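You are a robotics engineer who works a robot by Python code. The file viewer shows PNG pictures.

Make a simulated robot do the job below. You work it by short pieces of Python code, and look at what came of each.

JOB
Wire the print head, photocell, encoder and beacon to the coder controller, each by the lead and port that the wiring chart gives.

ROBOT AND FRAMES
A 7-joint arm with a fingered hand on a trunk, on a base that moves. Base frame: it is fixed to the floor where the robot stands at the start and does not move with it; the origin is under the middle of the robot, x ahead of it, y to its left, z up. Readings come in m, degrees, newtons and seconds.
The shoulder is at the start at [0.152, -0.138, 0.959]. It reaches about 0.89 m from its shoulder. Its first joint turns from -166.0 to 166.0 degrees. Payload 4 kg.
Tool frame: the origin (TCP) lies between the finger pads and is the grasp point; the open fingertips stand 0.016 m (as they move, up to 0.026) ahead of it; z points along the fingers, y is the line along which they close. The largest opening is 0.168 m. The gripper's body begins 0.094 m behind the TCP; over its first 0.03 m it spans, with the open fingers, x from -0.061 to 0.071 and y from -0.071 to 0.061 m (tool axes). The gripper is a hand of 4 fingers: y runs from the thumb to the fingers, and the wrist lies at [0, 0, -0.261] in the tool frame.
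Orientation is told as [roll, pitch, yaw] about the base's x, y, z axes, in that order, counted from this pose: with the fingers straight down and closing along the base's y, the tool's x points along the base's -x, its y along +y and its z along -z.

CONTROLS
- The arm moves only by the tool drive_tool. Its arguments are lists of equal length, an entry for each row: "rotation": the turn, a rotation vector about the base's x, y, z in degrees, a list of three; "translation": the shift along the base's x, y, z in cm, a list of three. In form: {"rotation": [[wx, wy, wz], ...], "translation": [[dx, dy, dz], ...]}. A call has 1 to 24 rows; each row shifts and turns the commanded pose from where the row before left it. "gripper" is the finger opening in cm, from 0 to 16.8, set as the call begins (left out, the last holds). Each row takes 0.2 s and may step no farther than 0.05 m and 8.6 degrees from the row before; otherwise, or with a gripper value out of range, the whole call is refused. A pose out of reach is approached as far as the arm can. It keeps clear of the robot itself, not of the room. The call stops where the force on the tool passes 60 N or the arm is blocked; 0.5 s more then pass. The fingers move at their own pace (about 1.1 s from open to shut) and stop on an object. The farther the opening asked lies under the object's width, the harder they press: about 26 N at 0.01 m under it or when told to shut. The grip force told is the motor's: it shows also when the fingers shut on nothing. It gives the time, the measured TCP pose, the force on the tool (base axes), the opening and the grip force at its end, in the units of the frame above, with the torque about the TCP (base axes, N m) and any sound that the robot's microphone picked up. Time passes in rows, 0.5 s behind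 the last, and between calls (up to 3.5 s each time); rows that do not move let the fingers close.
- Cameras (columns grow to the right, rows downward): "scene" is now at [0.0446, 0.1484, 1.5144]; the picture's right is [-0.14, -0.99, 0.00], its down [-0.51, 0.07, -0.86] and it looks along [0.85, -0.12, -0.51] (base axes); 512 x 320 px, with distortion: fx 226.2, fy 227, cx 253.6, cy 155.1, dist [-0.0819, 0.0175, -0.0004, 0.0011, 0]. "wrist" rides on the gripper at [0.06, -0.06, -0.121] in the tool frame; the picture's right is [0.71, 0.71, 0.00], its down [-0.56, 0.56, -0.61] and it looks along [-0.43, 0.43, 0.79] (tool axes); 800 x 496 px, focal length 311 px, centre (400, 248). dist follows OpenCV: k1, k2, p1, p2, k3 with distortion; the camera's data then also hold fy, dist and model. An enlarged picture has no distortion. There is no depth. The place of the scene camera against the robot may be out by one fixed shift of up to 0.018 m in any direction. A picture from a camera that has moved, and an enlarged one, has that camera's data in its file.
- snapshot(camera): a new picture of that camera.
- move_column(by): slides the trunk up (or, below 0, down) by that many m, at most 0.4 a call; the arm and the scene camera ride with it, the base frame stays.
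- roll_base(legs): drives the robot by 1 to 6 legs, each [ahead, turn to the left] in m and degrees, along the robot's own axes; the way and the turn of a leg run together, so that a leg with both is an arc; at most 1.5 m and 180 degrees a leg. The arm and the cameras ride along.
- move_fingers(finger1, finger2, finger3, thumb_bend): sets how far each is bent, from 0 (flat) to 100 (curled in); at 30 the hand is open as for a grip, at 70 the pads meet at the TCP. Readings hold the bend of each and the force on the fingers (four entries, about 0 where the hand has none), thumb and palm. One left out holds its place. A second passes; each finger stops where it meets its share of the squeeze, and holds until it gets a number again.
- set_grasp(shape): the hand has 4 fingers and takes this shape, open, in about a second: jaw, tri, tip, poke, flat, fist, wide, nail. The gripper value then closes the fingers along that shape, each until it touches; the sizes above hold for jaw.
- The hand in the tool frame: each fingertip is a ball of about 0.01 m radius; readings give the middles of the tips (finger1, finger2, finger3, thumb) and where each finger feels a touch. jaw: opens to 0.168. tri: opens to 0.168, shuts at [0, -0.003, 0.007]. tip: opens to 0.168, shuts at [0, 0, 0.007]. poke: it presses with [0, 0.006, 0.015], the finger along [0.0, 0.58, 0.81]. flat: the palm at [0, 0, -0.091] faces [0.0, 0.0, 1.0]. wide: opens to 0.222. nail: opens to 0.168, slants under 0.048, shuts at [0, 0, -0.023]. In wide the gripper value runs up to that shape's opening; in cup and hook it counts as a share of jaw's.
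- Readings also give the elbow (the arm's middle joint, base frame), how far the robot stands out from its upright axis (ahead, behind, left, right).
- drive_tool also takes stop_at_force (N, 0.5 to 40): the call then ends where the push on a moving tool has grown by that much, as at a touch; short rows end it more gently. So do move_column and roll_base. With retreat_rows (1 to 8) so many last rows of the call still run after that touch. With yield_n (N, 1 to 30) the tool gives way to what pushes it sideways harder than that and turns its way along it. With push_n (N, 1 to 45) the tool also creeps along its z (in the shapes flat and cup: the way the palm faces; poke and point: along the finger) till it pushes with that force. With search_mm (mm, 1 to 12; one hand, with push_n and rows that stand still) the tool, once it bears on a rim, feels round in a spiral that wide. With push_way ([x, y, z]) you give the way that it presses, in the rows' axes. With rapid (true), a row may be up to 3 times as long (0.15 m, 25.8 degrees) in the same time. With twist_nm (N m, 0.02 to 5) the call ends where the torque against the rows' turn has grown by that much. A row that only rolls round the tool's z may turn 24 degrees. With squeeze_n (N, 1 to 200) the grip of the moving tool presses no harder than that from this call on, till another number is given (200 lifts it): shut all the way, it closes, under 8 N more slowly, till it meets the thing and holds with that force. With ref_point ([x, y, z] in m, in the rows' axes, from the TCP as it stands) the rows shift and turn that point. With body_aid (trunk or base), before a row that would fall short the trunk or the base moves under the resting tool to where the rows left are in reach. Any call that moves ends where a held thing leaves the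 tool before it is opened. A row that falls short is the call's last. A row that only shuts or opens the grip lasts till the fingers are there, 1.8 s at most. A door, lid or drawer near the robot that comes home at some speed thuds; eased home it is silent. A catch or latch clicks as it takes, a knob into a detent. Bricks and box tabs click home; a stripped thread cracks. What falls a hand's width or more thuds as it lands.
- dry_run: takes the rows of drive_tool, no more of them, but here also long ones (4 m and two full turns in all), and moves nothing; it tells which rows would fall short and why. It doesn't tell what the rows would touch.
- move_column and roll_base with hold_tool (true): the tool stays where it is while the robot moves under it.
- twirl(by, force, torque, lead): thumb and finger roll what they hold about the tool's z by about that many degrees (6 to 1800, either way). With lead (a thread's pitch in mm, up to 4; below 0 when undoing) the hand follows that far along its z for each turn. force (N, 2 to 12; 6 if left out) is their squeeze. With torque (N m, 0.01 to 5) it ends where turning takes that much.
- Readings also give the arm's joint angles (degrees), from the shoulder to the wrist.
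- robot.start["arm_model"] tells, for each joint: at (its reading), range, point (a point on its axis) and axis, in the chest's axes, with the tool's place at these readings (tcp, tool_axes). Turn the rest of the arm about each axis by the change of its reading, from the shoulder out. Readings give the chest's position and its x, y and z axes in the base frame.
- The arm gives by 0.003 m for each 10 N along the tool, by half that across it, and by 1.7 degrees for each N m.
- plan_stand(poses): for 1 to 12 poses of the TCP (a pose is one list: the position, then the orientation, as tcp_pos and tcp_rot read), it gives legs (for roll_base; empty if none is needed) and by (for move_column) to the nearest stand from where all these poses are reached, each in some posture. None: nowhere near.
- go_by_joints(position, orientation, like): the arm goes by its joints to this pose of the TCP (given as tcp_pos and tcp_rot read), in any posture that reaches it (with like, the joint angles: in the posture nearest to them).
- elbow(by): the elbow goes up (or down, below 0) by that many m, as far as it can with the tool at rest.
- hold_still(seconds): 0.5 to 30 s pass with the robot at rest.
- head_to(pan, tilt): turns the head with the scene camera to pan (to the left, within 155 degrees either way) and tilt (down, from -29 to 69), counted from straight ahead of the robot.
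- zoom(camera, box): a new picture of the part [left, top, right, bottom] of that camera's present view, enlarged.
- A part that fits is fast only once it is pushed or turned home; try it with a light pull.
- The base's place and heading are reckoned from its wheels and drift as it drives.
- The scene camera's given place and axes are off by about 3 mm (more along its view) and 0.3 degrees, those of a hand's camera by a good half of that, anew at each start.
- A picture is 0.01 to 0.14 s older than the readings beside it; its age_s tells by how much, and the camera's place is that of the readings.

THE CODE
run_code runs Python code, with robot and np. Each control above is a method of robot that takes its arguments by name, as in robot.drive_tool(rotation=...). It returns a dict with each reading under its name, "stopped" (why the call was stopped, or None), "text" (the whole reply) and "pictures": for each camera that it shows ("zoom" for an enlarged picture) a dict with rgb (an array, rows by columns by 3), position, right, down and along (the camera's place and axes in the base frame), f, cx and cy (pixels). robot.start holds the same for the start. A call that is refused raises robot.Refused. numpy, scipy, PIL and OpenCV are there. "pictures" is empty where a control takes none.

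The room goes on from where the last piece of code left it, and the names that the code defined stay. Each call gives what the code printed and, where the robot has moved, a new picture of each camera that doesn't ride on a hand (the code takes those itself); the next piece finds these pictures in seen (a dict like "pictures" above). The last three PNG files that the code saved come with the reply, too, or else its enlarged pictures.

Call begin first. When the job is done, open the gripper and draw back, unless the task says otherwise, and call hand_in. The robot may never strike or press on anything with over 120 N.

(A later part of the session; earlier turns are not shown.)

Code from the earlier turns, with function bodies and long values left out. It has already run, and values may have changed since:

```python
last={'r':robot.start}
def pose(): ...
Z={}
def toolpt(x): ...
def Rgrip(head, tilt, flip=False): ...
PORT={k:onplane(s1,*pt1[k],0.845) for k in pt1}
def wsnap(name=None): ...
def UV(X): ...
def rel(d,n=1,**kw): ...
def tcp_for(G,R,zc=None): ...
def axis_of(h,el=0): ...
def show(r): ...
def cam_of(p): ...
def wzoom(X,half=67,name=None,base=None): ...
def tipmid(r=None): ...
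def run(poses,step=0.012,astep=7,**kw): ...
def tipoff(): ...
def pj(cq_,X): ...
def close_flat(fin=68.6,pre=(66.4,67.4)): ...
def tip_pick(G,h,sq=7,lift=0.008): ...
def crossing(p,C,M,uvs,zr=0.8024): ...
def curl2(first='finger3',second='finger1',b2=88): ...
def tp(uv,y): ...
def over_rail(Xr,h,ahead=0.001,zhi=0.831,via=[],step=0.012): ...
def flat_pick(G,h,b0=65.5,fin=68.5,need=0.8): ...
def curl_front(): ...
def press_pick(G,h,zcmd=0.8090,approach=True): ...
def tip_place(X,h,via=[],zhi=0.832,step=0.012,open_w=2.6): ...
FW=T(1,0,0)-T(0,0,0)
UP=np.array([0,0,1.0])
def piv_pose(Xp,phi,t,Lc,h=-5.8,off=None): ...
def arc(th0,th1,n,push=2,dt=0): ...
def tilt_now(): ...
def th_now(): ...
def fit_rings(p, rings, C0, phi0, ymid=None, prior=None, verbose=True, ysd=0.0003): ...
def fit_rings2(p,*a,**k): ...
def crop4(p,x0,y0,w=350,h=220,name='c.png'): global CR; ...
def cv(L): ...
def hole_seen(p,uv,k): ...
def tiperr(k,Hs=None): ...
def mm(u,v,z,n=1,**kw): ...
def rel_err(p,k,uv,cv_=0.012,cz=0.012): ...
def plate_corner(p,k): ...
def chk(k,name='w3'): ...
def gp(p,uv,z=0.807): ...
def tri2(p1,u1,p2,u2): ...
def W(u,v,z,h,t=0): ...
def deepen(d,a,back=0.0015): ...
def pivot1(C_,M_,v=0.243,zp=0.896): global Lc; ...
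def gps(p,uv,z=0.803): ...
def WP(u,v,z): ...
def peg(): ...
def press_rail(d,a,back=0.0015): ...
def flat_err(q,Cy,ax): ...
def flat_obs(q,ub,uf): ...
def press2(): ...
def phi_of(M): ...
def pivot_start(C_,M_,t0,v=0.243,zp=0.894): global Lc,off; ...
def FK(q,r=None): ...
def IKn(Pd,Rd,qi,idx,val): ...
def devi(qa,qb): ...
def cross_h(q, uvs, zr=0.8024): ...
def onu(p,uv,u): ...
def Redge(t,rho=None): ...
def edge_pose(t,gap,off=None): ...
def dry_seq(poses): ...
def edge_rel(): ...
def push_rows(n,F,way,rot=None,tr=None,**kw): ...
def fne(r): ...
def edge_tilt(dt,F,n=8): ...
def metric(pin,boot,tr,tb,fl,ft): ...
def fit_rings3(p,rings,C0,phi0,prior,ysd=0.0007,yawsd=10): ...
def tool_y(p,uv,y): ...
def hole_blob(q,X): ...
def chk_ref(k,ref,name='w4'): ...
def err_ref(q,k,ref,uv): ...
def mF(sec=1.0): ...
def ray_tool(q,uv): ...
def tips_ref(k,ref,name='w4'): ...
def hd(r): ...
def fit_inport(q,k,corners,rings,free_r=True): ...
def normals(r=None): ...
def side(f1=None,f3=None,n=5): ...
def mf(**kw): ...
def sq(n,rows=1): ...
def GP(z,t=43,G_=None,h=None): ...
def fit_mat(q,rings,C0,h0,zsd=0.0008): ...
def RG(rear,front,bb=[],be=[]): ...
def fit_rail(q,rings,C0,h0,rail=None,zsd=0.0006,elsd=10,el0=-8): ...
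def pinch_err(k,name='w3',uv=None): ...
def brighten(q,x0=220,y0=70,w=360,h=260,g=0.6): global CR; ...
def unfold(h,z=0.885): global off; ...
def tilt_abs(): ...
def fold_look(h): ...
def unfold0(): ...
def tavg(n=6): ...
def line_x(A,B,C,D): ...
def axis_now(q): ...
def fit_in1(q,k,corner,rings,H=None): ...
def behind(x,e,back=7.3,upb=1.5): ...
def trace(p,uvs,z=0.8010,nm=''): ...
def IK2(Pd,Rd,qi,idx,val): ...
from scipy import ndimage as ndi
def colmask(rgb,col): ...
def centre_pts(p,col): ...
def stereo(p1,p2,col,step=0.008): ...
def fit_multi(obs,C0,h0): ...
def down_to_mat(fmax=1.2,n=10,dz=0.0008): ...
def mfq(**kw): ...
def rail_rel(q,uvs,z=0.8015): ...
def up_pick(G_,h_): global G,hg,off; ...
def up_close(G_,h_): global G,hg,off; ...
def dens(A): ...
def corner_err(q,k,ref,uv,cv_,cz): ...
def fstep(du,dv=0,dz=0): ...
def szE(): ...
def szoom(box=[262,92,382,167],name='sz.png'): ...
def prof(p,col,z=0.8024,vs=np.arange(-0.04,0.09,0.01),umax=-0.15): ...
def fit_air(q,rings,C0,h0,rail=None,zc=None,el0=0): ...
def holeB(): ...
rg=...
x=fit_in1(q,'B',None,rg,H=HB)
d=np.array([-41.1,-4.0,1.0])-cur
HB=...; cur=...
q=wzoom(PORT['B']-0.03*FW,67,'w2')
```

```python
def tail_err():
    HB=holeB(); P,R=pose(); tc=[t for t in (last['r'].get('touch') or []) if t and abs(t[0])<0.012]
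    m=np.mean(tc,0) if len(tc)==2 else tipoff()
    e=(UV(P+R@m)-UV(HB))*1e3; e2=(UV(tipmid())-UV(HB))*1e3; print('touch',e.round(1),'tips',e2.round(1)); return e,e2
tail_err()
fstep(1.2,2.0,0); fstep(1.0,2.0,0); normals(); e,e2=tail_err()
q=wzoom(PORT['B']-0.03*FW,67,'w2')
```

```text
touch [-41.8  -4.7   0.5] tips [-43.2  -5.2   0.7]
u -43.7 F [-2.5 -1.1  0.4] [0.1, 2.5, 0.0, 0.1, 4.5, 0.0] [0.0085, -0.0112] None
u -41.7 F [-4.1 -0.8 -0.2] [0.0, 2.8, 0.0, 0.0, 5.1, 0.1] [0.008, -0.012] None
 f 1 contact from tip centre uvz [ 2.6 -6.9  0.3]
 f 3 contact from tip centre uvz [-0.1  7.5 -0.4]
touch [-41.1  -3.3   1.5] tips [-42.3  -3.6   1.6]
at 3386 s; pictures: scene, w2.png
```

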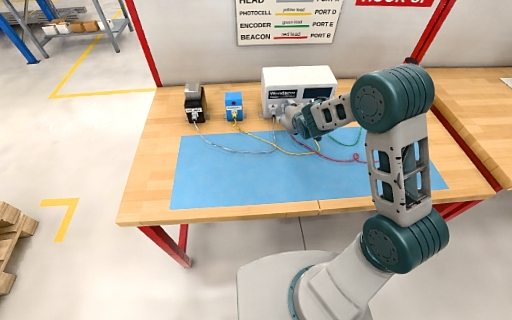

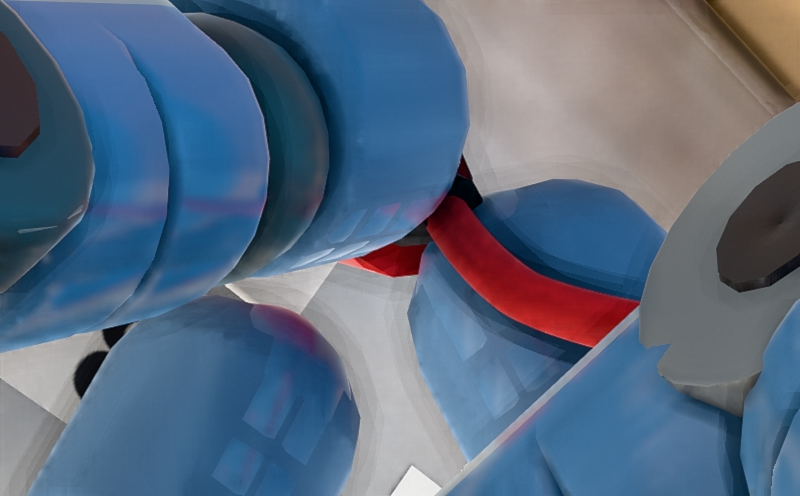

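```python
fstep(0,2.2,-1.0); e,e2=tail_err()
if abs(e[1])>1.0 or abs(e[2])>1.0:
    fstep(0,float(np.clip(-e[1],-2,2)),float(np.clip(-e[2],-1,1))); e,e2=tail_err()
normals(); q=wzoom(PORT['B']-0.03*FW,67,'w2')
```

```text
u -41.7 F [-3.8 -1.1  0. ] [0.0, 2.5, 0.1, 0.0, 5.1, 0.0] [0.0091, -0.012] None
touch [-40.9  -1.3  -1.1] tips [-42.3  -0.7  -0.5]
u -40.9 F [-2.9 -0.6  0. ] [0.0, 2.8, 0.0, 0.0, 5.8, 0.0] [0.0082, -0.0133] None
Traceback (most recent call last):
  File "code800", line 3, in <module>
    fstep(0,float(np.clip(-e[1],-2,2)),float(np.clip(-e[2],-1,1))); e,e2=tail_err()
                                                                         ~~~~~~~~^^
  File "code799", line 2, in tail_err
    HB=holeB(); P,R=pose(); tc=[t for t in (last['r'].get('touch') or []) if t and abs(t[0])<0.012]
  File "code797", line 2, in holeB
    Z['w4']=q4=wzoom(PORT['C'],55); b=hole_blob(q4,PORT['C']); return hole_seen(q4,b[1],'C')+(PORT['B']-PORT['C'])
                                                                                   ~^^^
TypeError: 'NoneType' object is not subscriptable
at 3388 s; pictures: scene, 5300_zoom.png, 5303_zoom.png
```

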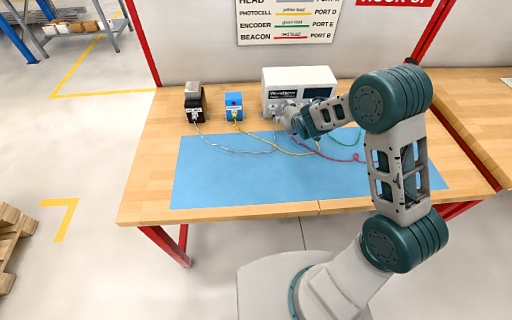

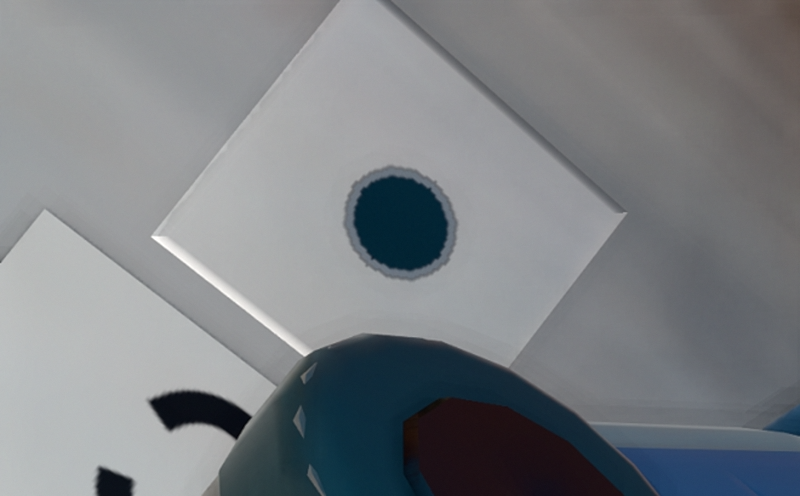

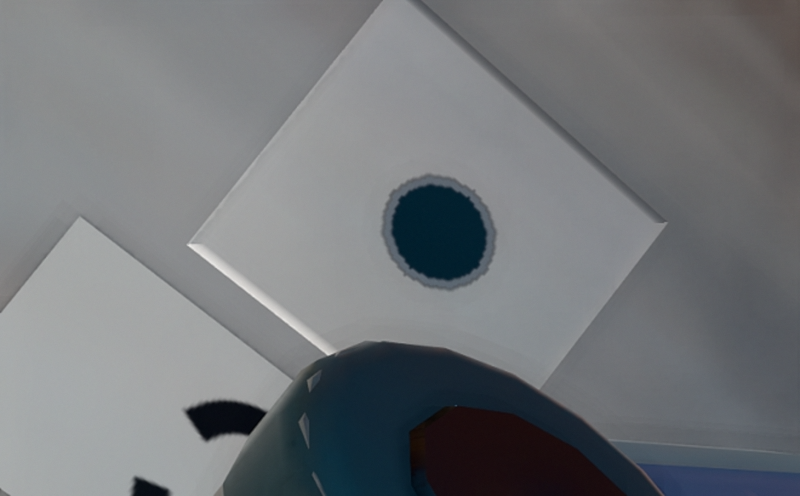

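```python
def dark_blob(q4):
    g=q4['rgb'].astype(float); m=ndi.binary_opening(g[...,0]<45,iterations=3); lab,n=ndi.label(m); best=None
    for i in range(1,n+1):
        ys,xs=np.nonzero(lab==i)
        if 3000<len(ys)<14000 and np.ptp(xs)<150 and np.ptp(ys)<150:
            d=np.hypot(xs.mean()-400,ys.mean()-230)
            if best is None or d<best[0]: best=(d,(xs.mean(),ys.mean()))
    return best[1]
def holeB():
    Z['w4']=q4=wzoom(PORT['C'],55); return hole_seen(q4,dark_blob(q4),'C')+(PORT['B']-PORT['C'])
e,e2=tail_err(); normals(); q=wzoom(PORT['B']-0.03*FW,67,'w2')
```

```text
touch [-40.7  -3.3   1.2] tips [-41.5  -2.9   2.3]
 f 1 contact from tip centre uvz [ 1.5 -7.9 -1. ]
 f 3 contact from tip centre uvz [ 0.1  7.1 -1.1]
at 3388 s; pictures: w2.png
```

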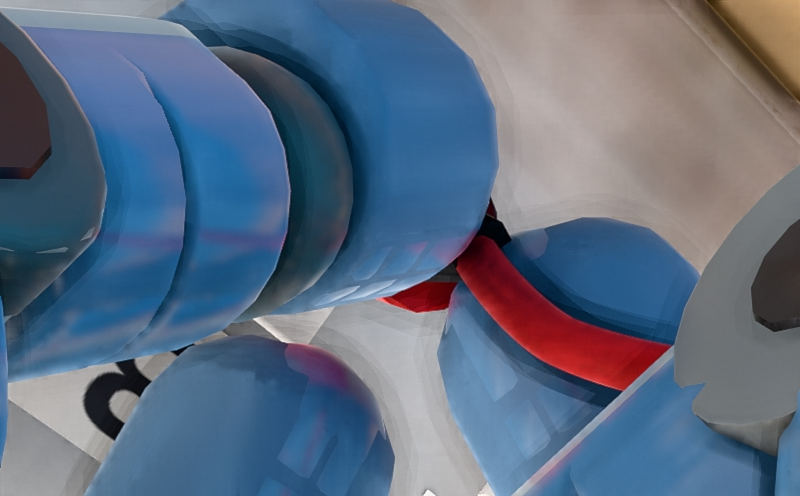

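```python
def tail_err():
    HB=holeB(); P,R=Z['w4']['tcp']; tc=[t for t in (last['r'].get('touch') or []) if t and abs(t[0])<0.012]
    m=np.mean(tc,0) if len(tc)==2 else tipoff()
    e=(UV(P+R@m)-UV(HB))*1e3; e2=(UV(P+R@tipoff())-UV(HB))*1e3; print('touch',e.round(1),'tips',e2.round(1),'dP',((P-pose()[0])*1e3).round(1)); return e,e2
e,e2=tail_err()
fstep(-0.5,2.0,-1.2); e,e2=tail_err(); normals()
q=wzoom(PORT['B']-0.03*FW,67,'w2')
```

```text
touch [-41.4  -0.9   1. ] tips [-42.2  -0.5   2. ] dP [-0.5  2.5 -0.3]
u -41.0 F [-3.3 -0.8 -0.1] [0.0, 3.1, 0.1, 0.0, 6.4, 0.0] [0.0089, -0.0123] None
touch [-41.3   0.7   0.3] tips [-42.1   1.4   1.1] dP [-0.3  2.7 -2.1]
 f 1 contact from tip centre uvz [ 0.6 -7.2 -2.2]
 f 3 contact from tip centre uvz [1.1 5.8 0.6]
at 3389 s; pictures: scene, w2.png
```

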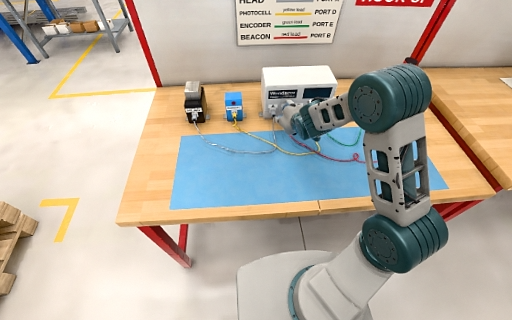

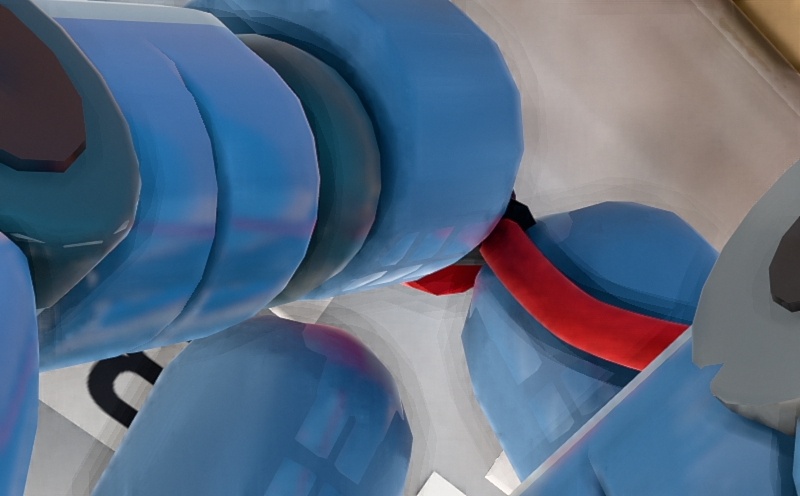

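```python
for i in range(6):
    f=fstep(1.5,-0.5 if i==0 else 0,-0.3 if i==0 else 0)
    if 'snap' in last['r']['text'] or f<-12 or last['r']['stopped']: break
e,e2=tail_err(); normals()
q=wzoom(PORT['B']-0.03*FW,67,'w2')
```

```text
u -41.1 F [-3.7 -0.9  0.1] [0.1, 3.0, 0.1, 0.0, 6.5, 0.0] [0.0089, -0.0123] None
u -40.9 F [-7.2 -0.9  0.3] [0.0, 2.6, 0.1, 0.1, 7.6, 0.0] [0.0089, -0.0123] None
u -40.5 F [-9.3 -1.2 -0.2] [0.1, 3.2, 0.0, 0.0, 9.6, 0.0] [0.0089, -0.0123] None
u -39.9 F [-11.4  -1.7   0.2] [0.0, 2.4, 0.1, 0.0, 10.6, 0.1] [0.009, -0.0123] None
u -40.0 F [-14.1  -2.    0.3] [0.0, 3.1, 0.1, 0.0, 11.9, 0.0] [0.009, -0.0123] None
touch [-37.2   0.7  -0.6] tips [-39.8   2.7   0.1] dP [0.7 0.1 0.7]
 f 1 contact from tip centre uvz [ 0.6 -8.  -1.3]
 f 3 contact from tip centre uvz [ 4.5  3.9 -0.1]
at 3394 s; pictures: scene, w2.png
```

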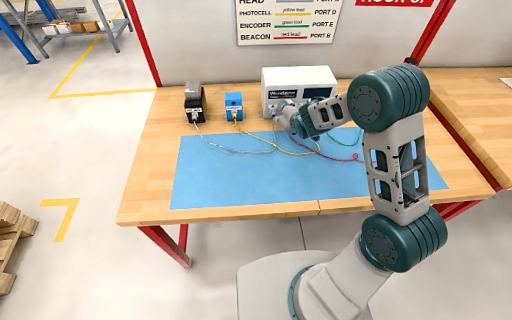

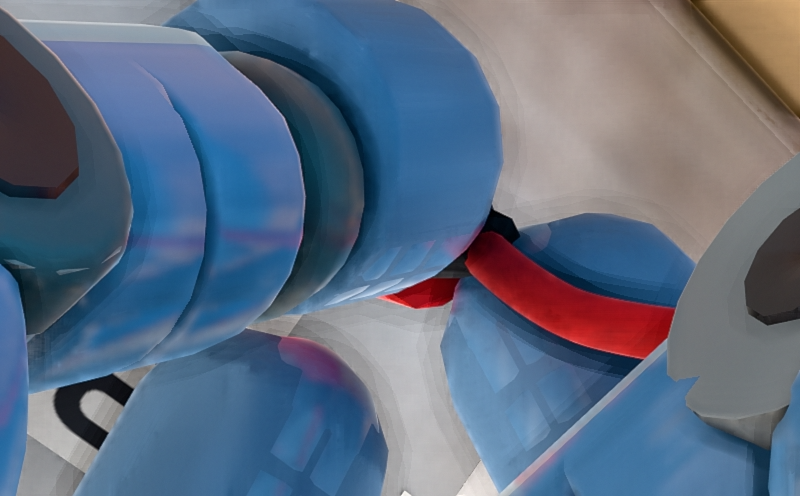

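```python
for i in range(3):
    f=fstep(1.2,-0.5,0)
    if 'snap' in last['r']['text'] or f<-17.5 or last['r']['stopped']: break
e,e2=tail_err(); normals()
q=wzoom(PORT['B']-0.03*FW,67,'w2')
```

```text
HEARD ['heard: snap']
u -37.0 F [-11.   -2.1   0.1] [0.0, 2.8, 0.0, 0.0, 10.5, 0.0] [0.009, -0.0123] None
touch [-33.8   0.3  -0.7] tips [-36.5   2.    0.8] dP [ 1.2  0.3 -0.3]
 f 1 contact from tip centre uvz [ 1.2 -8.  -3. ]
 f 3 contact from tip centre uvz [4.2 4.7 0. ]
at 3394 s; pictures: scene, w2.png
```

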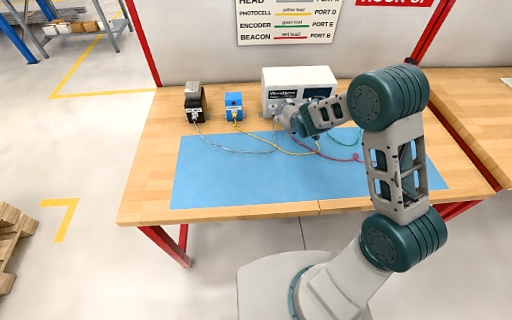

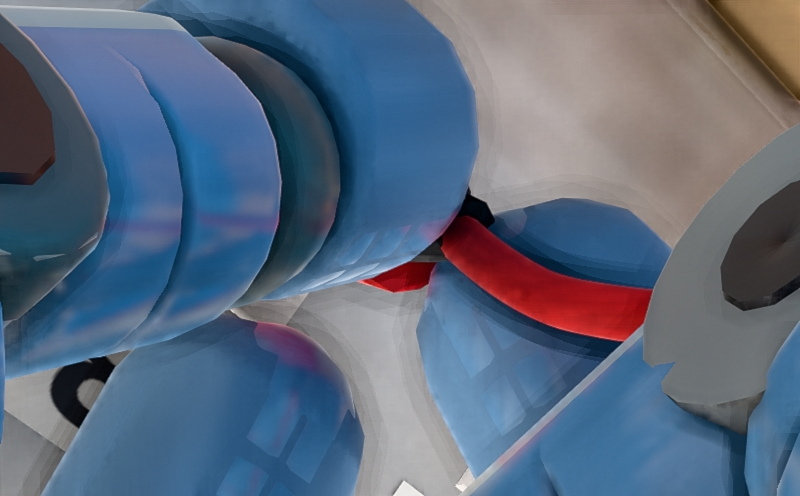

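```python
for i in range(4):
    f=fstep(1.2,-0.4,0)
    if f<-16 or last['r']['stopped']: break
tail_err()
fstep(-4); fstep(-3); sq(200); mfq(finger2=62,thumb_bend=62)
last['r']=robot.hold_still(seconds=0.5)
HB=holeB(); q=wzoom(PORT['B']-0.02*FW,67,'w2')
```

```text
u -36.8 F [-11.8  -1.9   0.6] [0.0, 3.1, 0.0, 0.0, 10.7, 0.0] [0.009, -0.0123] None
u -35.4 F [-13.5  -2.    0.7] [0.0, 3.3, 0.0, 0.1, 11.6, 0.0] [0.009, -0.0123] None
u -35.3 F [-15.4  -2.4   0.9] [0.1, 3.7, 0.0, 0.0, 12.8, 0.1] [0.009, -0.0123] None
u -34.9 F [-16.8  -2.5   0.9] [0.0, 4.1, 0.1, 0.0, 14.9, 0.1] [0.0081, -0.0119] None
touch [-32.2  -1.8   0.7] tips [-35.2  -0.2   0.8] dP [ 0.3  0.1 -0. ]
u -35.4 F [-8.6 -1.8 -0. ] [0.0, 2.9, 0.0, 0.1, 10.6, 0.0] [0.0081, -0.0125] None
u -35.6 F [-4.6 -1.9  1.6] [0.1, 2.1, 0.0, 0.1, 7.9, 0.0] [0.0081, -0.0128] None
 b 63.0 62.0 tips [0.0259, 0.0068] [-0.0271, 0.007] ff 0.0 0.0 touch [] F [0.4, -0.4, 1.2] z 0.854
at 3402 s; pictures: scene, w2.png
```

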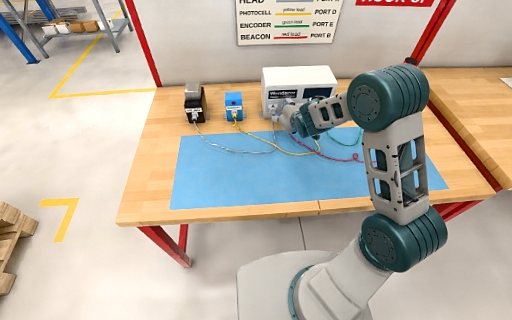

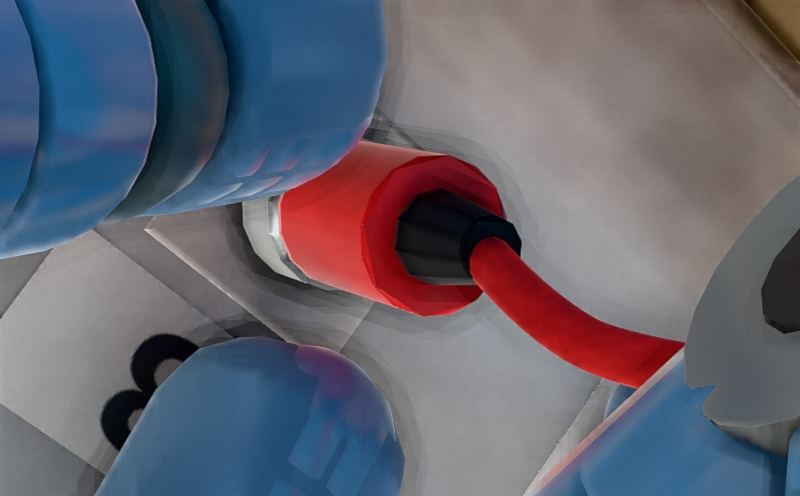

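```python
rg=RG([(415,158),(445,155),(474,165),(496,187),(503,215),(481,297),(455,312),(423,316),(390,303),(369,275),(361,240),(366,205),(385,177)],[(280,197),(281,230),(292,260),(312,281)],[(440,189),(415,196),(398,218),(395,250),(410,276),(432,284)],[(492,214),(472,220),(461,242),(462,268),(511,222),(521,243)])
x=fit_in1(q,'B',None,rg,H=HB)
mm(-25,0,12,4); mm(-50,0,50,5)
```

```text
depth 8.2 yaw 1.4 pitch -0.4 rms 1.4 tips s -14.5 lat 3.8 up 0.4
F uvz [-0.6  0.  -0.4] gf 0.1 ff [0.0, 0.1, 0.0, 0.0, 0.0, 0.0] None []
F uvz [ 0.3 -0.7  0.1] gf 0.1 ff [0.0, 0.1, 0.1, 0.0, 0.1, 0.0] None []
at 3405 s; pictures: scene
```

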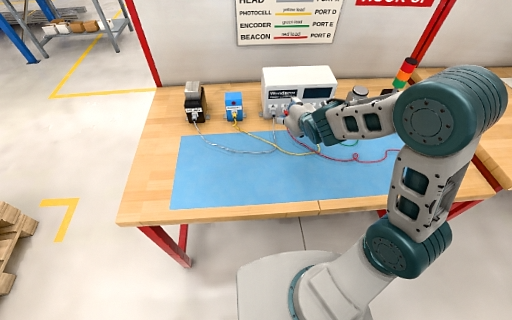

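```python
off=np.array([0,0,0.007]); print(UV(toolpt(off)))
run([W(-0.17,0.02,0.93,-5,35),W(-0.21,-0.05,0.93,-10,0)],step=0.02,astep=6); print(last['r']['joint angles'])
sq(200); mf(finger2=58,thumb_bend=58); side(f3=10); unfold0()
run([W(-0.23,-0.25,0.95,-60,0)],step=0.025,astep=6); print(last['r']['joint angles'])
last['r']=robot.hold_still(seconds=0.5); w=wsnap('w'); sz=szoom([270,92,470,217])
```

```text
[-0.10838877  0.05367225  0.9114776 ]
[58.6, -60.0, 13.4, 100.5, -0.9, 66.2, -82.4]
[100.0, 57.0, 62.0, 58.0] [-0.0003, 0.0355, 0.0068] [0.0003, -0.0362, 0.007] [0.0, 0.1, 0.0, 0.0, 0.0, 0.0] None F [0.1, 0.1, -0.2]
[100.0, 57.0, 10.0, 58.0] [[-0.023, -0.0003, -0.0531], [-0.0003, 0.0355, 0.0068], [-0.1179, 0.0003, -0.0087], [0.0003, -0.0362, 0.007]] [0.1, 0.1, 0.0, 0.1, 0.0, 0.0] None
[100.0, 57.0, 10.0, 58.0] [-0.0003, 0.0355, 0.0068] [0.0003, -0.0362, 0.007] [0.1, 0.1, 0.0, 0.0, 0.0, 0.1] None F [0.3, -0.2, -0.4]
[10.0, 57.0, 10.0, 58.0] [[0.1189, -0.0002, -0.0092], [-0.0003, 0.0355, 0.0068], [-0.1187, 0.0004, -0.0089], [0.0003, -0.0362, 0.007]] [0.1, 0.0, 0.0, 0.0, 0.1, 0.0] None
[3.0, 65.0, 4.0, 65.0] [0.3, 0.1, -10.1] [58.6, -60.1, 13.4, 100.6, -0.7, 66.1, -82.4]
[66.3, -40.7, 20.0, 88.0, 0.3, 72.1, -60.5]
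at 3426 s; pictures: scene, w.png, sz.png
```

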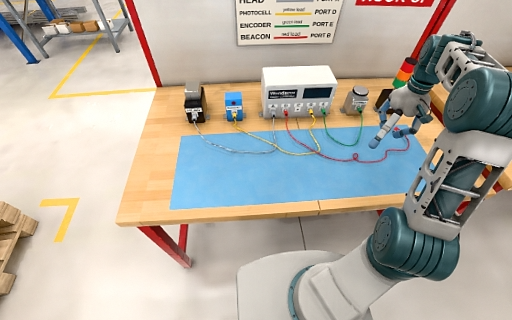

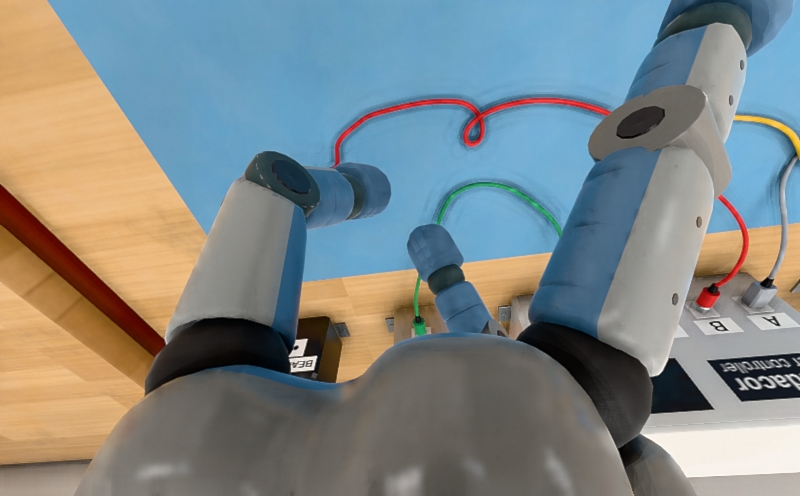

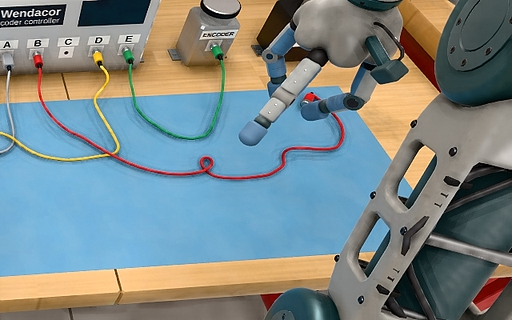

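```python
w1=w
run([W(-0.25,-0.34,0.94,-110,0)],step=0.025,astep=6); print(last['r']['joint angles'])
last['r']=robot.hold_still(seconds=0.5); w=wsnap('w'); sz=szoom([320,92,470,186])
```

```text
[65.9, -27.9, 27.4, 79.1, -1.3, 73.7, -21.2]
at 3428 s; pictures: scene, w.png, sz.png
```

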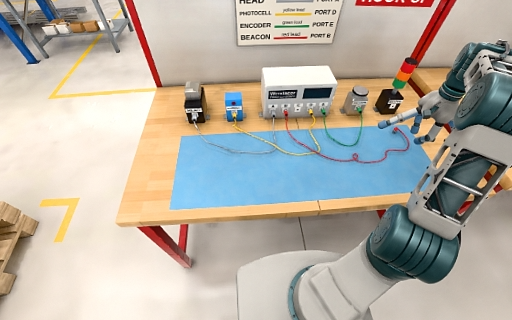

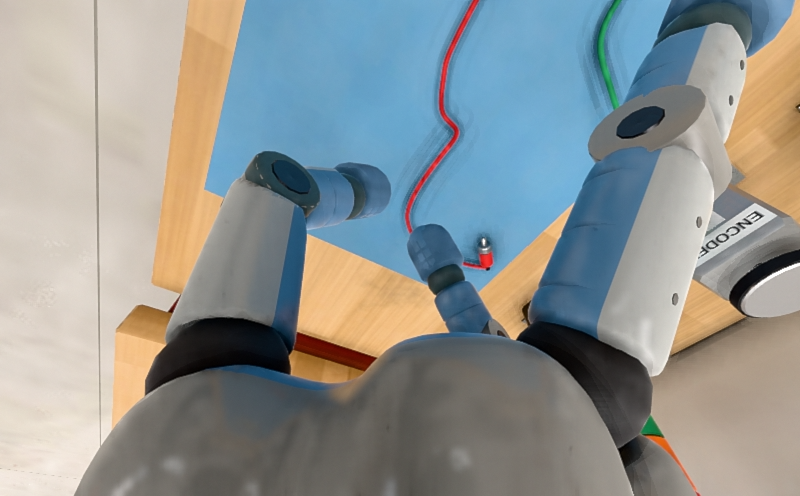

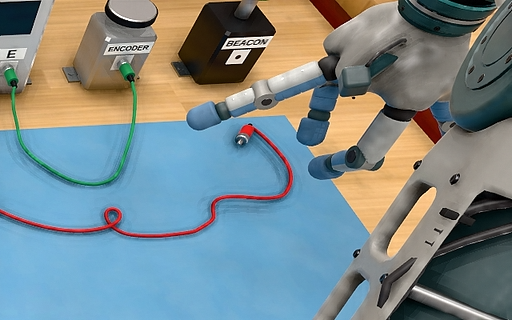

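```python
A=gp(w,(483,239),0.807);B=gp(w,(487,268),0.807); print(UV(A),UV(B),np.degrees(np.arctan2(*(A-B)[[1,0]])))
A2=gp(sz,(239,144),0.807);B2=gp(sz,(250,125),0.807); print(UV(A2),UV(B2),np.degrees(np.arctan2(*(A2-B2)[[1,0]])))
trace(sz,[(250,125),(270,145),(288,168),(288,188),(270,198),(240,197),(215,202),(212,220),(190,233),(150,236),(120,232),(90,231),(50,228),(0,212)],0.802,'red')
trace(sz,[(133,85),(135,120),(127,155),(112,178),(90,184),(65,178),(40,163),(22,140)],0.802,'green')
S=stereo(w1,w,'r'); print(S[np.argsort(S[:,1])].round(4))
```

```text
[-0.1170096  -0.38761261  0.807     ] [-0.08611012 -0.41730837  0.807     ] 130.43802731439288
[-0.11910705 -0.3866518   0.807     ] [-0.08679529 -0.41683752  0.807     ] 131.24833388912913
red [-0.082 -0.422] -172
red [-0.119 -0.431] 179
red [-0.159 -0.434] 147
red [-0.191 -0.417] 109
red [-0.205 -0.388] 78
red [-0.201 -0.352] 93
red [-0.206 -0.318] 144
red [-0.233 -0.302] 111
red [-0.25  -0.268] 85
red [-0.251 -0.22 ] 70
red [-0.242 -0.187] 78
red [-0.238 -0.152] 75
red [-0.231 -0.107] 57
red [-0.203 -0.054]
green [ 0.006 -0.296] 156
green [-0.062 -0.273] 146
green [-0.123 -0.239] 133
green [-0.16  -0.207] 98
green [-0.168 -0.176] 61
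green [-0.156 -0.148] 36
green [-0.129 -0.124] 10
green [-0.088 -0.112]
[[-0.2186 -0.3093  0.794 ]
 [-0.2265 -0.3051  0.794 ]]
at 3428 s; pictures: none, as the robot has not moved
```

```python
run([W(-0.22,-0.29,0.90,-110,0),W(-0.215,-0.27,0.885,-110,0)],step=0.02,astep=6)
last['r']=robot.hold_still(seconds=0.5); wa=wsnap('w0')
run([W(-0.15,-0.25,0.885,-110,0)],step=0.02,astep=6)
last['r']=robot.hold_still(seconds=0.5); wb=wsnap('w')
S=stereo(wa,wb,'g'); print(S[np.argsort(S[:,1])].round(4) if len(S) else S)
```

```text
[[-0.1526 -0.2145  0.805 ]
 [-0.157  -0.2103  0.8055]
 [-0.1625 -0.2022  0.8047]
 [-0.1656 -0.1934  0.8053]
 [-0.1671 -0.1839  0.8057]
 [-0.1666 -0.1754  0.8067]
 [-0.1652 -0.1668  0.8088]
 [-0.1632 -0.1601  0.8103]]
at 3432 s; pictures: scene, w0.png, w.png
```

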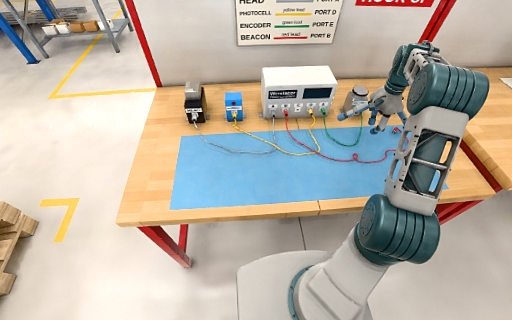

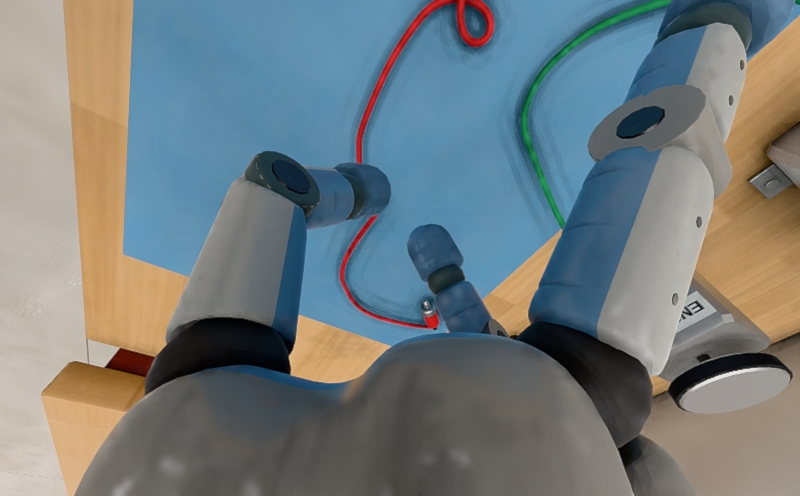

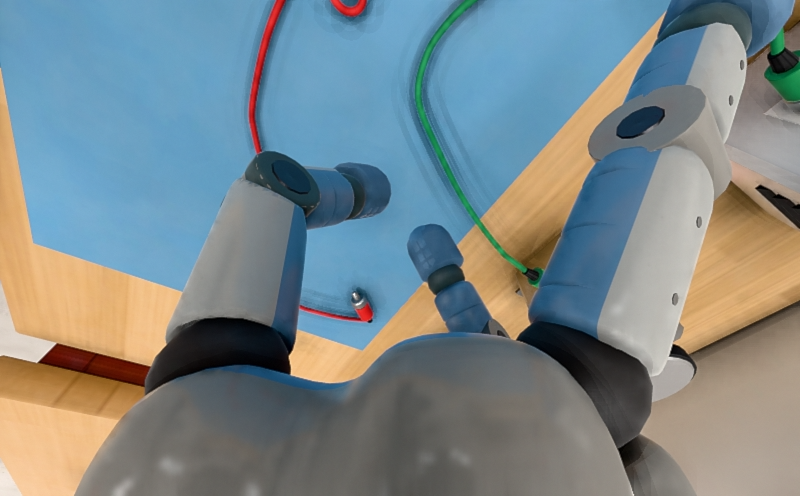

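```python
S=stereo(wa,wb,'r'); print(S[np.argsort(S[:,1])].round(4) if len(S) else S)
from scipy.spatial import cKDTree
def heights(p1,p2,col,uvs):
    B=centre_pts(p2,col); tr=cKDTree(B); zs=np.arange(0.794,0.86,0.0005); A=centre_pts(p1,col); ta=cKDTree(A)
    for uv in uvs:
        uv=A[ta.query(uv)[1]]; X=np.array([gp(p1,uv,z) for z in zs]); d,_=tr.query(pj(cam_of(p2),X)); i=np.argmin(ndi.uniform_filter1d(d,5)); print(np.round(uv),UV(X[i]).round(4),d[i].round(1))
heights(wa,wb,'g',[(545,70),(528,100),(525,130),(532,155),(542,180),(552,205),(560,222)])
```

```text
[[-0.2401 -0.2857  0.8032]
 [-0.2439 -0.2772  0.8033]
 [-0.2464 -0.2673  0.8037]
 [-0.2472 -0.2585  0.8051]
 [-0.2478 -0.2496  0.8048]
 [-0.2482 -0.2408  0.8052]
 [-0.2485 -0.2325  0.8051]
 [-0.2483 -0.2239  0.8056]
 [-0.2475 -0.2152  0.8062]
 [-0.2155 -0.1937  0.794 ]
 [-0.2091 -0.185   0.8073]]
[545.  70.] [-0.1671 -0.1829  0.8055] 0.2
[528. 100.] [-0.1632 -0.2001  0.8045] 0.4
[525. 130.] [-0.1526 -0.2145  0.807 ] 0.2
[532. 155.] [-0.1371 -0.2243  0.809 ] 0.4
[542. 180.] [-0.1218 -0.2329  0.816 ] 0.1
[552. 204.] [-0.1055 -0.2417  0.822 ] 0.4
[561. 222.] [-0.0912 -0.2481  0.826 ] 0.6
at 3432 s; pictures: none, as the robot has not moved
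```

```python
r=robot.drive_tool(rotation=[[0,0,0]]*2,translation=[[0,0,0]]*2,gripper=2.2,squeeze_n=5); last['r']=r; off=tipoff()
run([W(-0.235,-0.28,0.885,-75),W(-0.2425,-0.280,0.832,-75)],step=0.015)
last['r']=robot.hold_still(seconds=0.5); w=wsnap('w'); print(last['r']['joint angles'])
A=centre_pts(w,'r'); X=np.array([gp(w,uv,0.802) for uv in A]); tm=tipmid(); f=axis_of(-75); l=np.cross(UP,f)
e=np.c_[(X-tm)@f,(X-tm)@l]*1e3; e=e[(np.abs(e[:,1])<25)&(np.abs(e[:,0])<40)]
for s in range(-30,31,10):
    k=np.abs(e[:,0]-s)<2
    if k.any(): print(s,e[k,1].mean().round(1))
```

```text
[69.6, -40.7, 30.8, 96.1, 0.3, 52.8, -49.1]
-30 4.1
-20 1.2
-10 -1.4
0 -2.1
30 4.0
at 3436 s; pictures: scene, w.png
```

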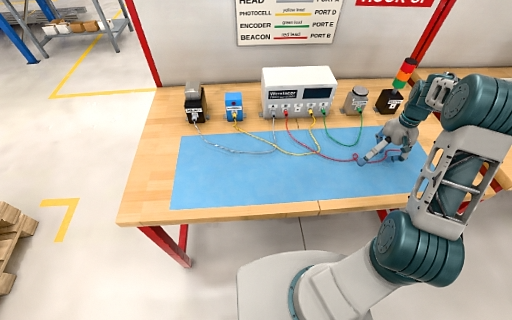

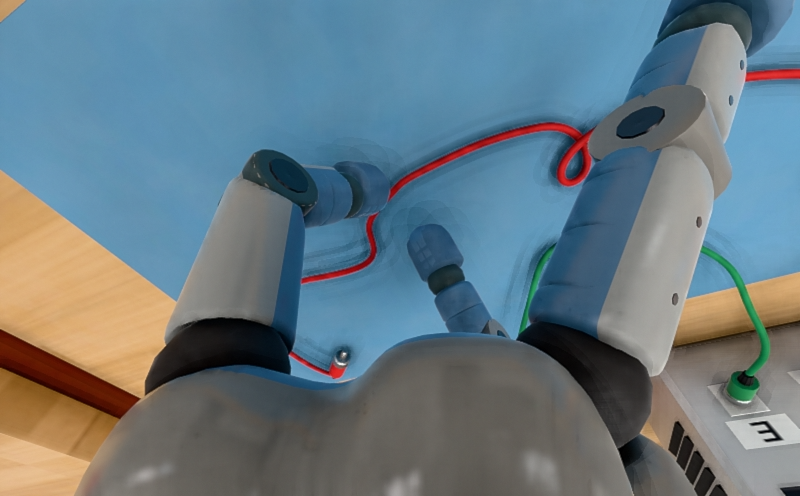

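```python
d=-l*0.002; d[2]=0.8155-tipmid()[2]; rel(d,3)
rel([0,0,-0.009],8,stop_at_force=2.0)
r=robot.drive_tool(rotation=[[0,0,0]]*4,translation=[[0,0,0]]*4,gripper=0,squeeze_n=5,push_n=2.0); last['r']=r; show(r); print(tipmid())
d=axis_of(145)*0.8
r=push_rows(10,2.0,[0,0,-1],tr=d,rot=[0,0,1.5]); show(r); print(UV(tipmid()),r['stopped'])
w=wsnap('w'); sz=szoom([270,102,470,227])
```

```text
t 3436.8 pos [0.6442, -0.4145, 0.8214] rot [0.1, -0.3, -74.7] F [-0.1, 1.0, 0.6] M [0.0, 0.0, 0.02] w 0.0215 gf 0.1 stop None
t 3438.4 pos [0.6458, -0.4138, 0.8171] rot [0.1, -0.3, -74.7] F [-0.8, -0.3, -0.1] M [-0.03, 0.0, 0.02] w 0.0224 gf 0.2 stop stopped in row 6: the force on the tool changed by as much as was asked; the commanded pose now lies on the row's line, as far along as the tool got
 b 70.0 70.0 tips [0.0081, 0.0064] [-0.0059, 0.0061] ff 0.0 0.0 touch [] F [0.1, -0.4, 1.0] z 0.817
[ 0.6467142  -0.41339728  0.81075071]
 b 70.0 70.0 tips [0.0081, 0.0064] [-0.0059, 0.0061] ff 0.0 0.0 touch [] F [0.6, -0.9, 2.7] z 0.8185
[-0.31253857 -0.24014198  0.81224999] None
at 3444 s; pictures: scene, w.png, sz.png
```

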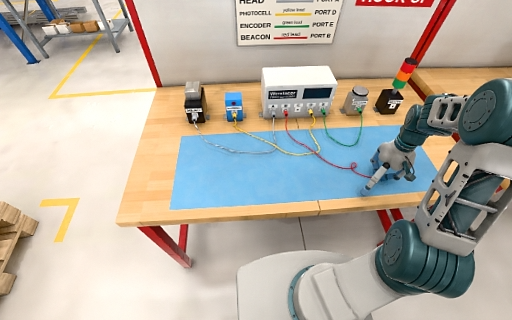

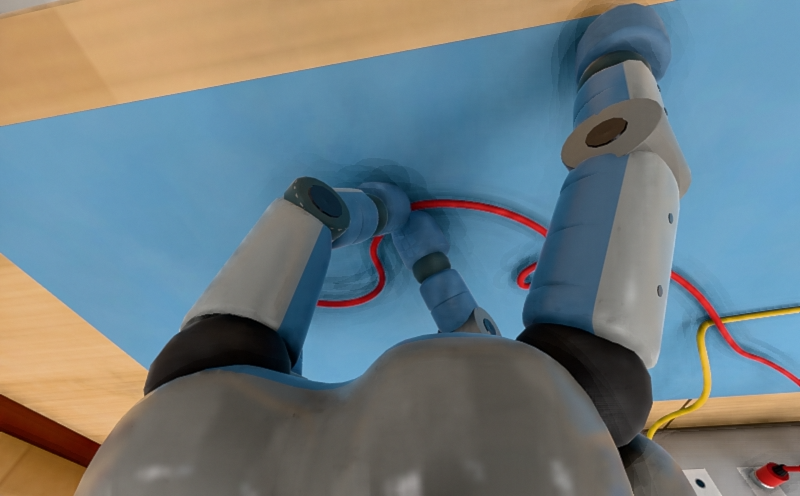

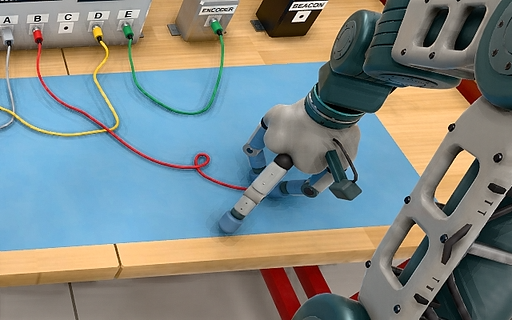

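```python
d=axis_of(108)*0.8
r=push_rows(13,2.0,[0,0,-1],tr=d,rot=[0,0,0.5]); show(r); print(UV(tipmid()),r['stopped'])
w=wsnap('w'); sz=szoom([270,102,470,227])
```

```text
b 70.0 70.0 tips [0.0081, 0.0064] [-0.0059, 0.0061] ff 0.0 0.0 touch [] F [-0.3, -1.3, 3.6] z 0.8173
[-0.35611323 -0.14571698  0.81104999] None
at 3452 s; pictures: scene, w.png, sz.png
```

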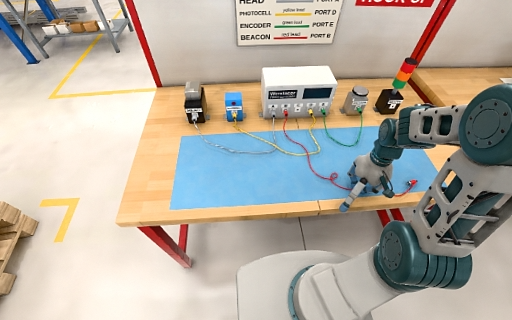

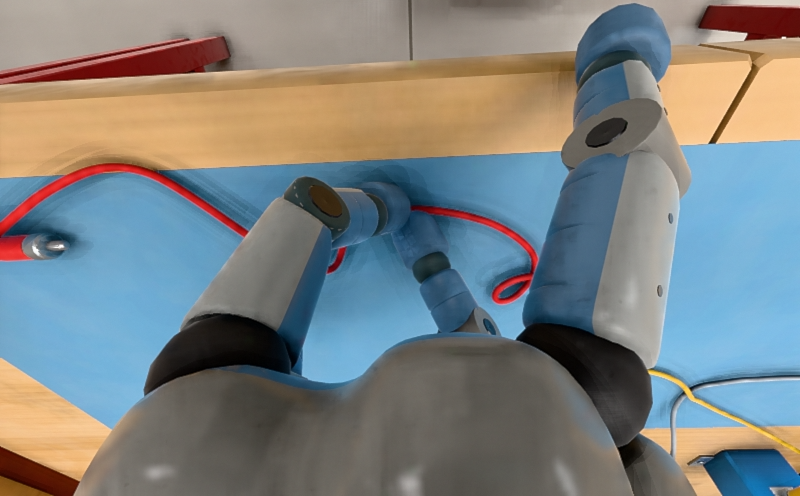

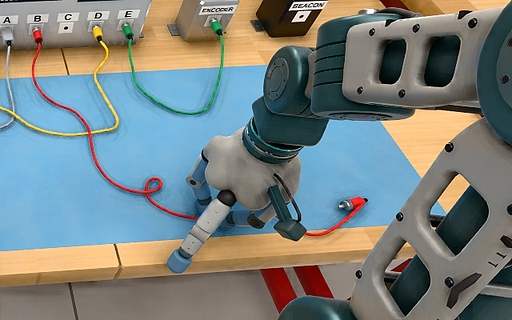

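```python
d=axis_of(20)*0.6
r=push_rows(4,2.0,[0,0,-1],tr=d); show(r); print(UV(tipmid()),r['stopped'])
r=robot.drive_tool(rotation=[[0,0,0]]*4,translation=[[0,0,0.02]]*4,gripper=2.0); last['r']=r; hd(r)
rel([0,0,0.05],5); off=tipoff()
sz=szoom([270,102,470,227]); w=wsnap('w')
```

```text
b 70.0 70.0 tips [0.0081, 0.0064] [-0.0059, 0.0061] ff 0.0 0.1 touch [] F [1.3, -0.1, 0.5] z 0.8166
[-0.33410311 -0.13395377  0.81034878] None
t 3459.2 pos [0.5682, -0.2591, 0.8672] rot [0.1, -0.4, -53.2] F [-0.8, 0.3, -0.1] M [0.03, -0.04, 0.0] w 0.0212 gf 0.0 stop None
at 3459 s; pictures: scene, sz.png, w.png
```

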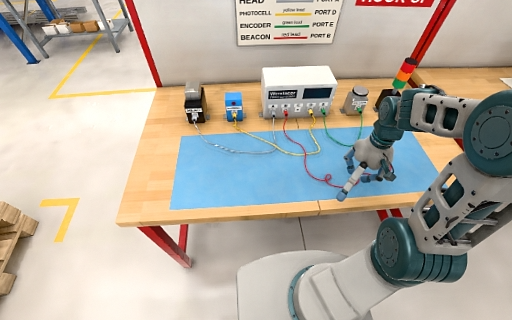

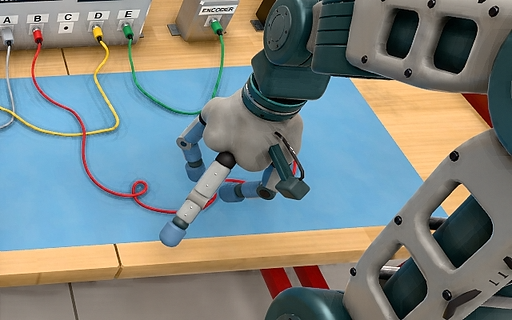

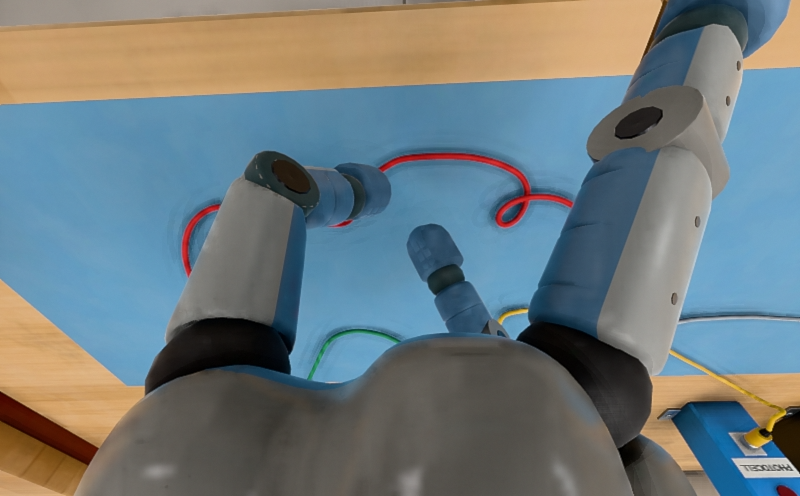

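```python
run([W(-0.29,-0.25,0.90,-90),W(-0.25,-0.33,0.90,-90)],step=0.02)
last['r']=robot.hold_still(seconds=0.5); w=wsnap('w'); sz=szoom([290,102,450,202])
```

```text
at 3463 s; pictures: scene, w.png, sz.png
```

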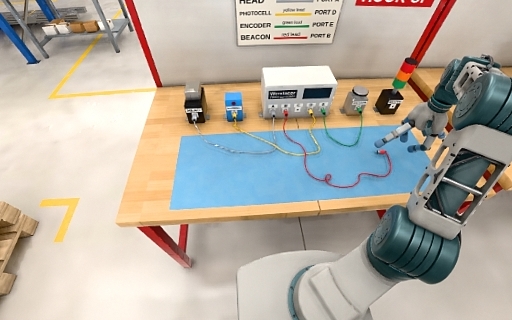

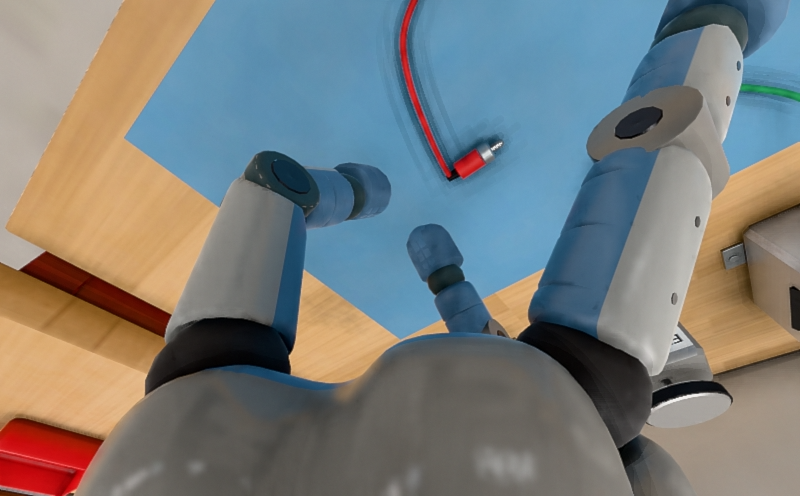

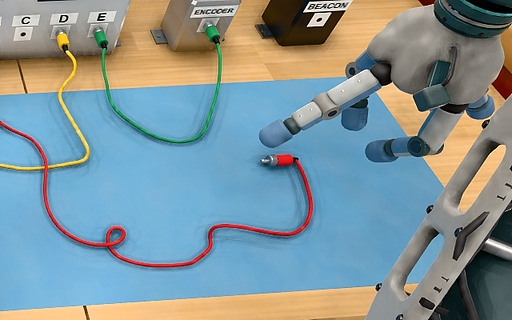

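```python
A=gp(w,(500,143),0.807);B=gp(w,(450,178),0.807); h=np.degrees(np.arctan2(*(A-B)[[1,0]])); print(UV(A),UV(B),h)
a=axis_of(h); C=B+a*0.020; hh=h-180; Ru=Rgrip(hh,0)
run([(tcp_for(C-a*0.016,Ru,0.87),Ru),(tcp_for(C-a*0.016,Ru,0.836),Ru)],step=0.012); last['r']=robot.hold_still(seconds=0.5)
q=wzoom(C,80,'w2')
```

```text
[-0.20656118 -0.26914398  0.807     ] [-0.20655698 -0.31236131  0.807     ] 84.30556979256679
at 3465 s; pictures: scene, w2.png
```

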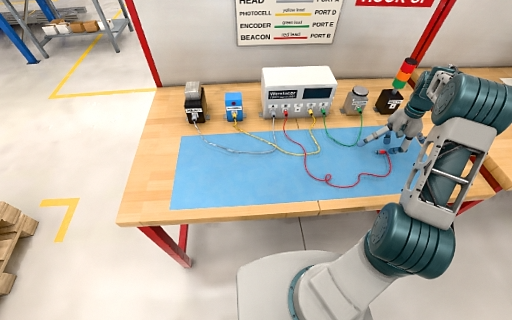

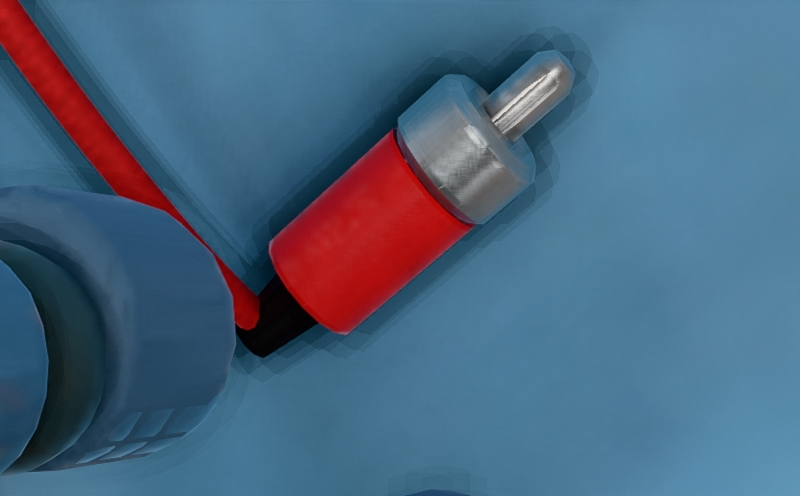

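```python
C,h=fit_mat(q,RG([(270,247),(279,277),(300,304),(322,324),(345,334)],[(394,130),(409,168),(440,205),(473,225)],[],[(243,345),(260,357)]),C,h)
r=robot.drive_tool(rotation=[[0,0,0]]*2,translation=[[0,0,0]]*2,gripper=2.0); last['r']=r; off=tipoff()
a=axis_of(h); G=C-0.0025*a; hh=h-180
ok=tip_pick(G,hh,4); print(ok)
q=wzoom(tipmid(),80,'w2')
```

```text
rms 2.4 [ 0.6791 -0.4328  0.8061] head 85.7 el 3.4
tips at s -15.0 lat 0.9 z 0.8407
t 3467.5 pos [0.6783, -0.4367, 0.8225] rot [-0.1, 0.0, -94.1] F [-0.2, 0.7, 0.0] M [0.03, 0.01, -0.02] w 0.0212 gf 0.1 stop None
t 3469.3 pos [0.6779, -0.4358, 0.8178] rot [-0.1, -0.1, -94.1] F [-0.7, 0.6, 2.2] M [0.0, 0.05, -0.01] w 0.0197 gf 0.0 stop stopped in row 7: the force on the tool changed by as much as was asked; the commanded pose now lies on the row's line, as far along as the tool got
tips [ 0.6778 -0.4357  0.811 ] err [ 0.5 -1. ]
 b 67.0 70.0 tips [0.0145, 0.0084] [-0.0121, 0.0086] ff 8.8 6.6 touch [[-0.0003, 0.0103, 0.0127], [0.0003, -0.005, 0.0106]] F [-1.0, 0.3, 3.2] z 0.8191
[ 0.67869229 -0.43565047  0.8106001 ]
t 3471.9 pos [0.6793, -0.4359, 0.8258] rot [-0.1, -0.1, -94.1] F [-0.8, 0.6, -0.4] M [-0.02, -0.01, 0.01] w 0.0031 gf 4.7 stop None
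 b 67.0 70.0 tips [0.0145, 0.0084] [-0.0106, 0.007] ff 5.3 5.2 touch [[0.0007, 0.009, 0.0111], [-0.001, -0.0058, 0.0096]] F [-0.8, 0.6, -0.4] z 0.8258
True
at 3472 s; pictures: scene, w2.png
```

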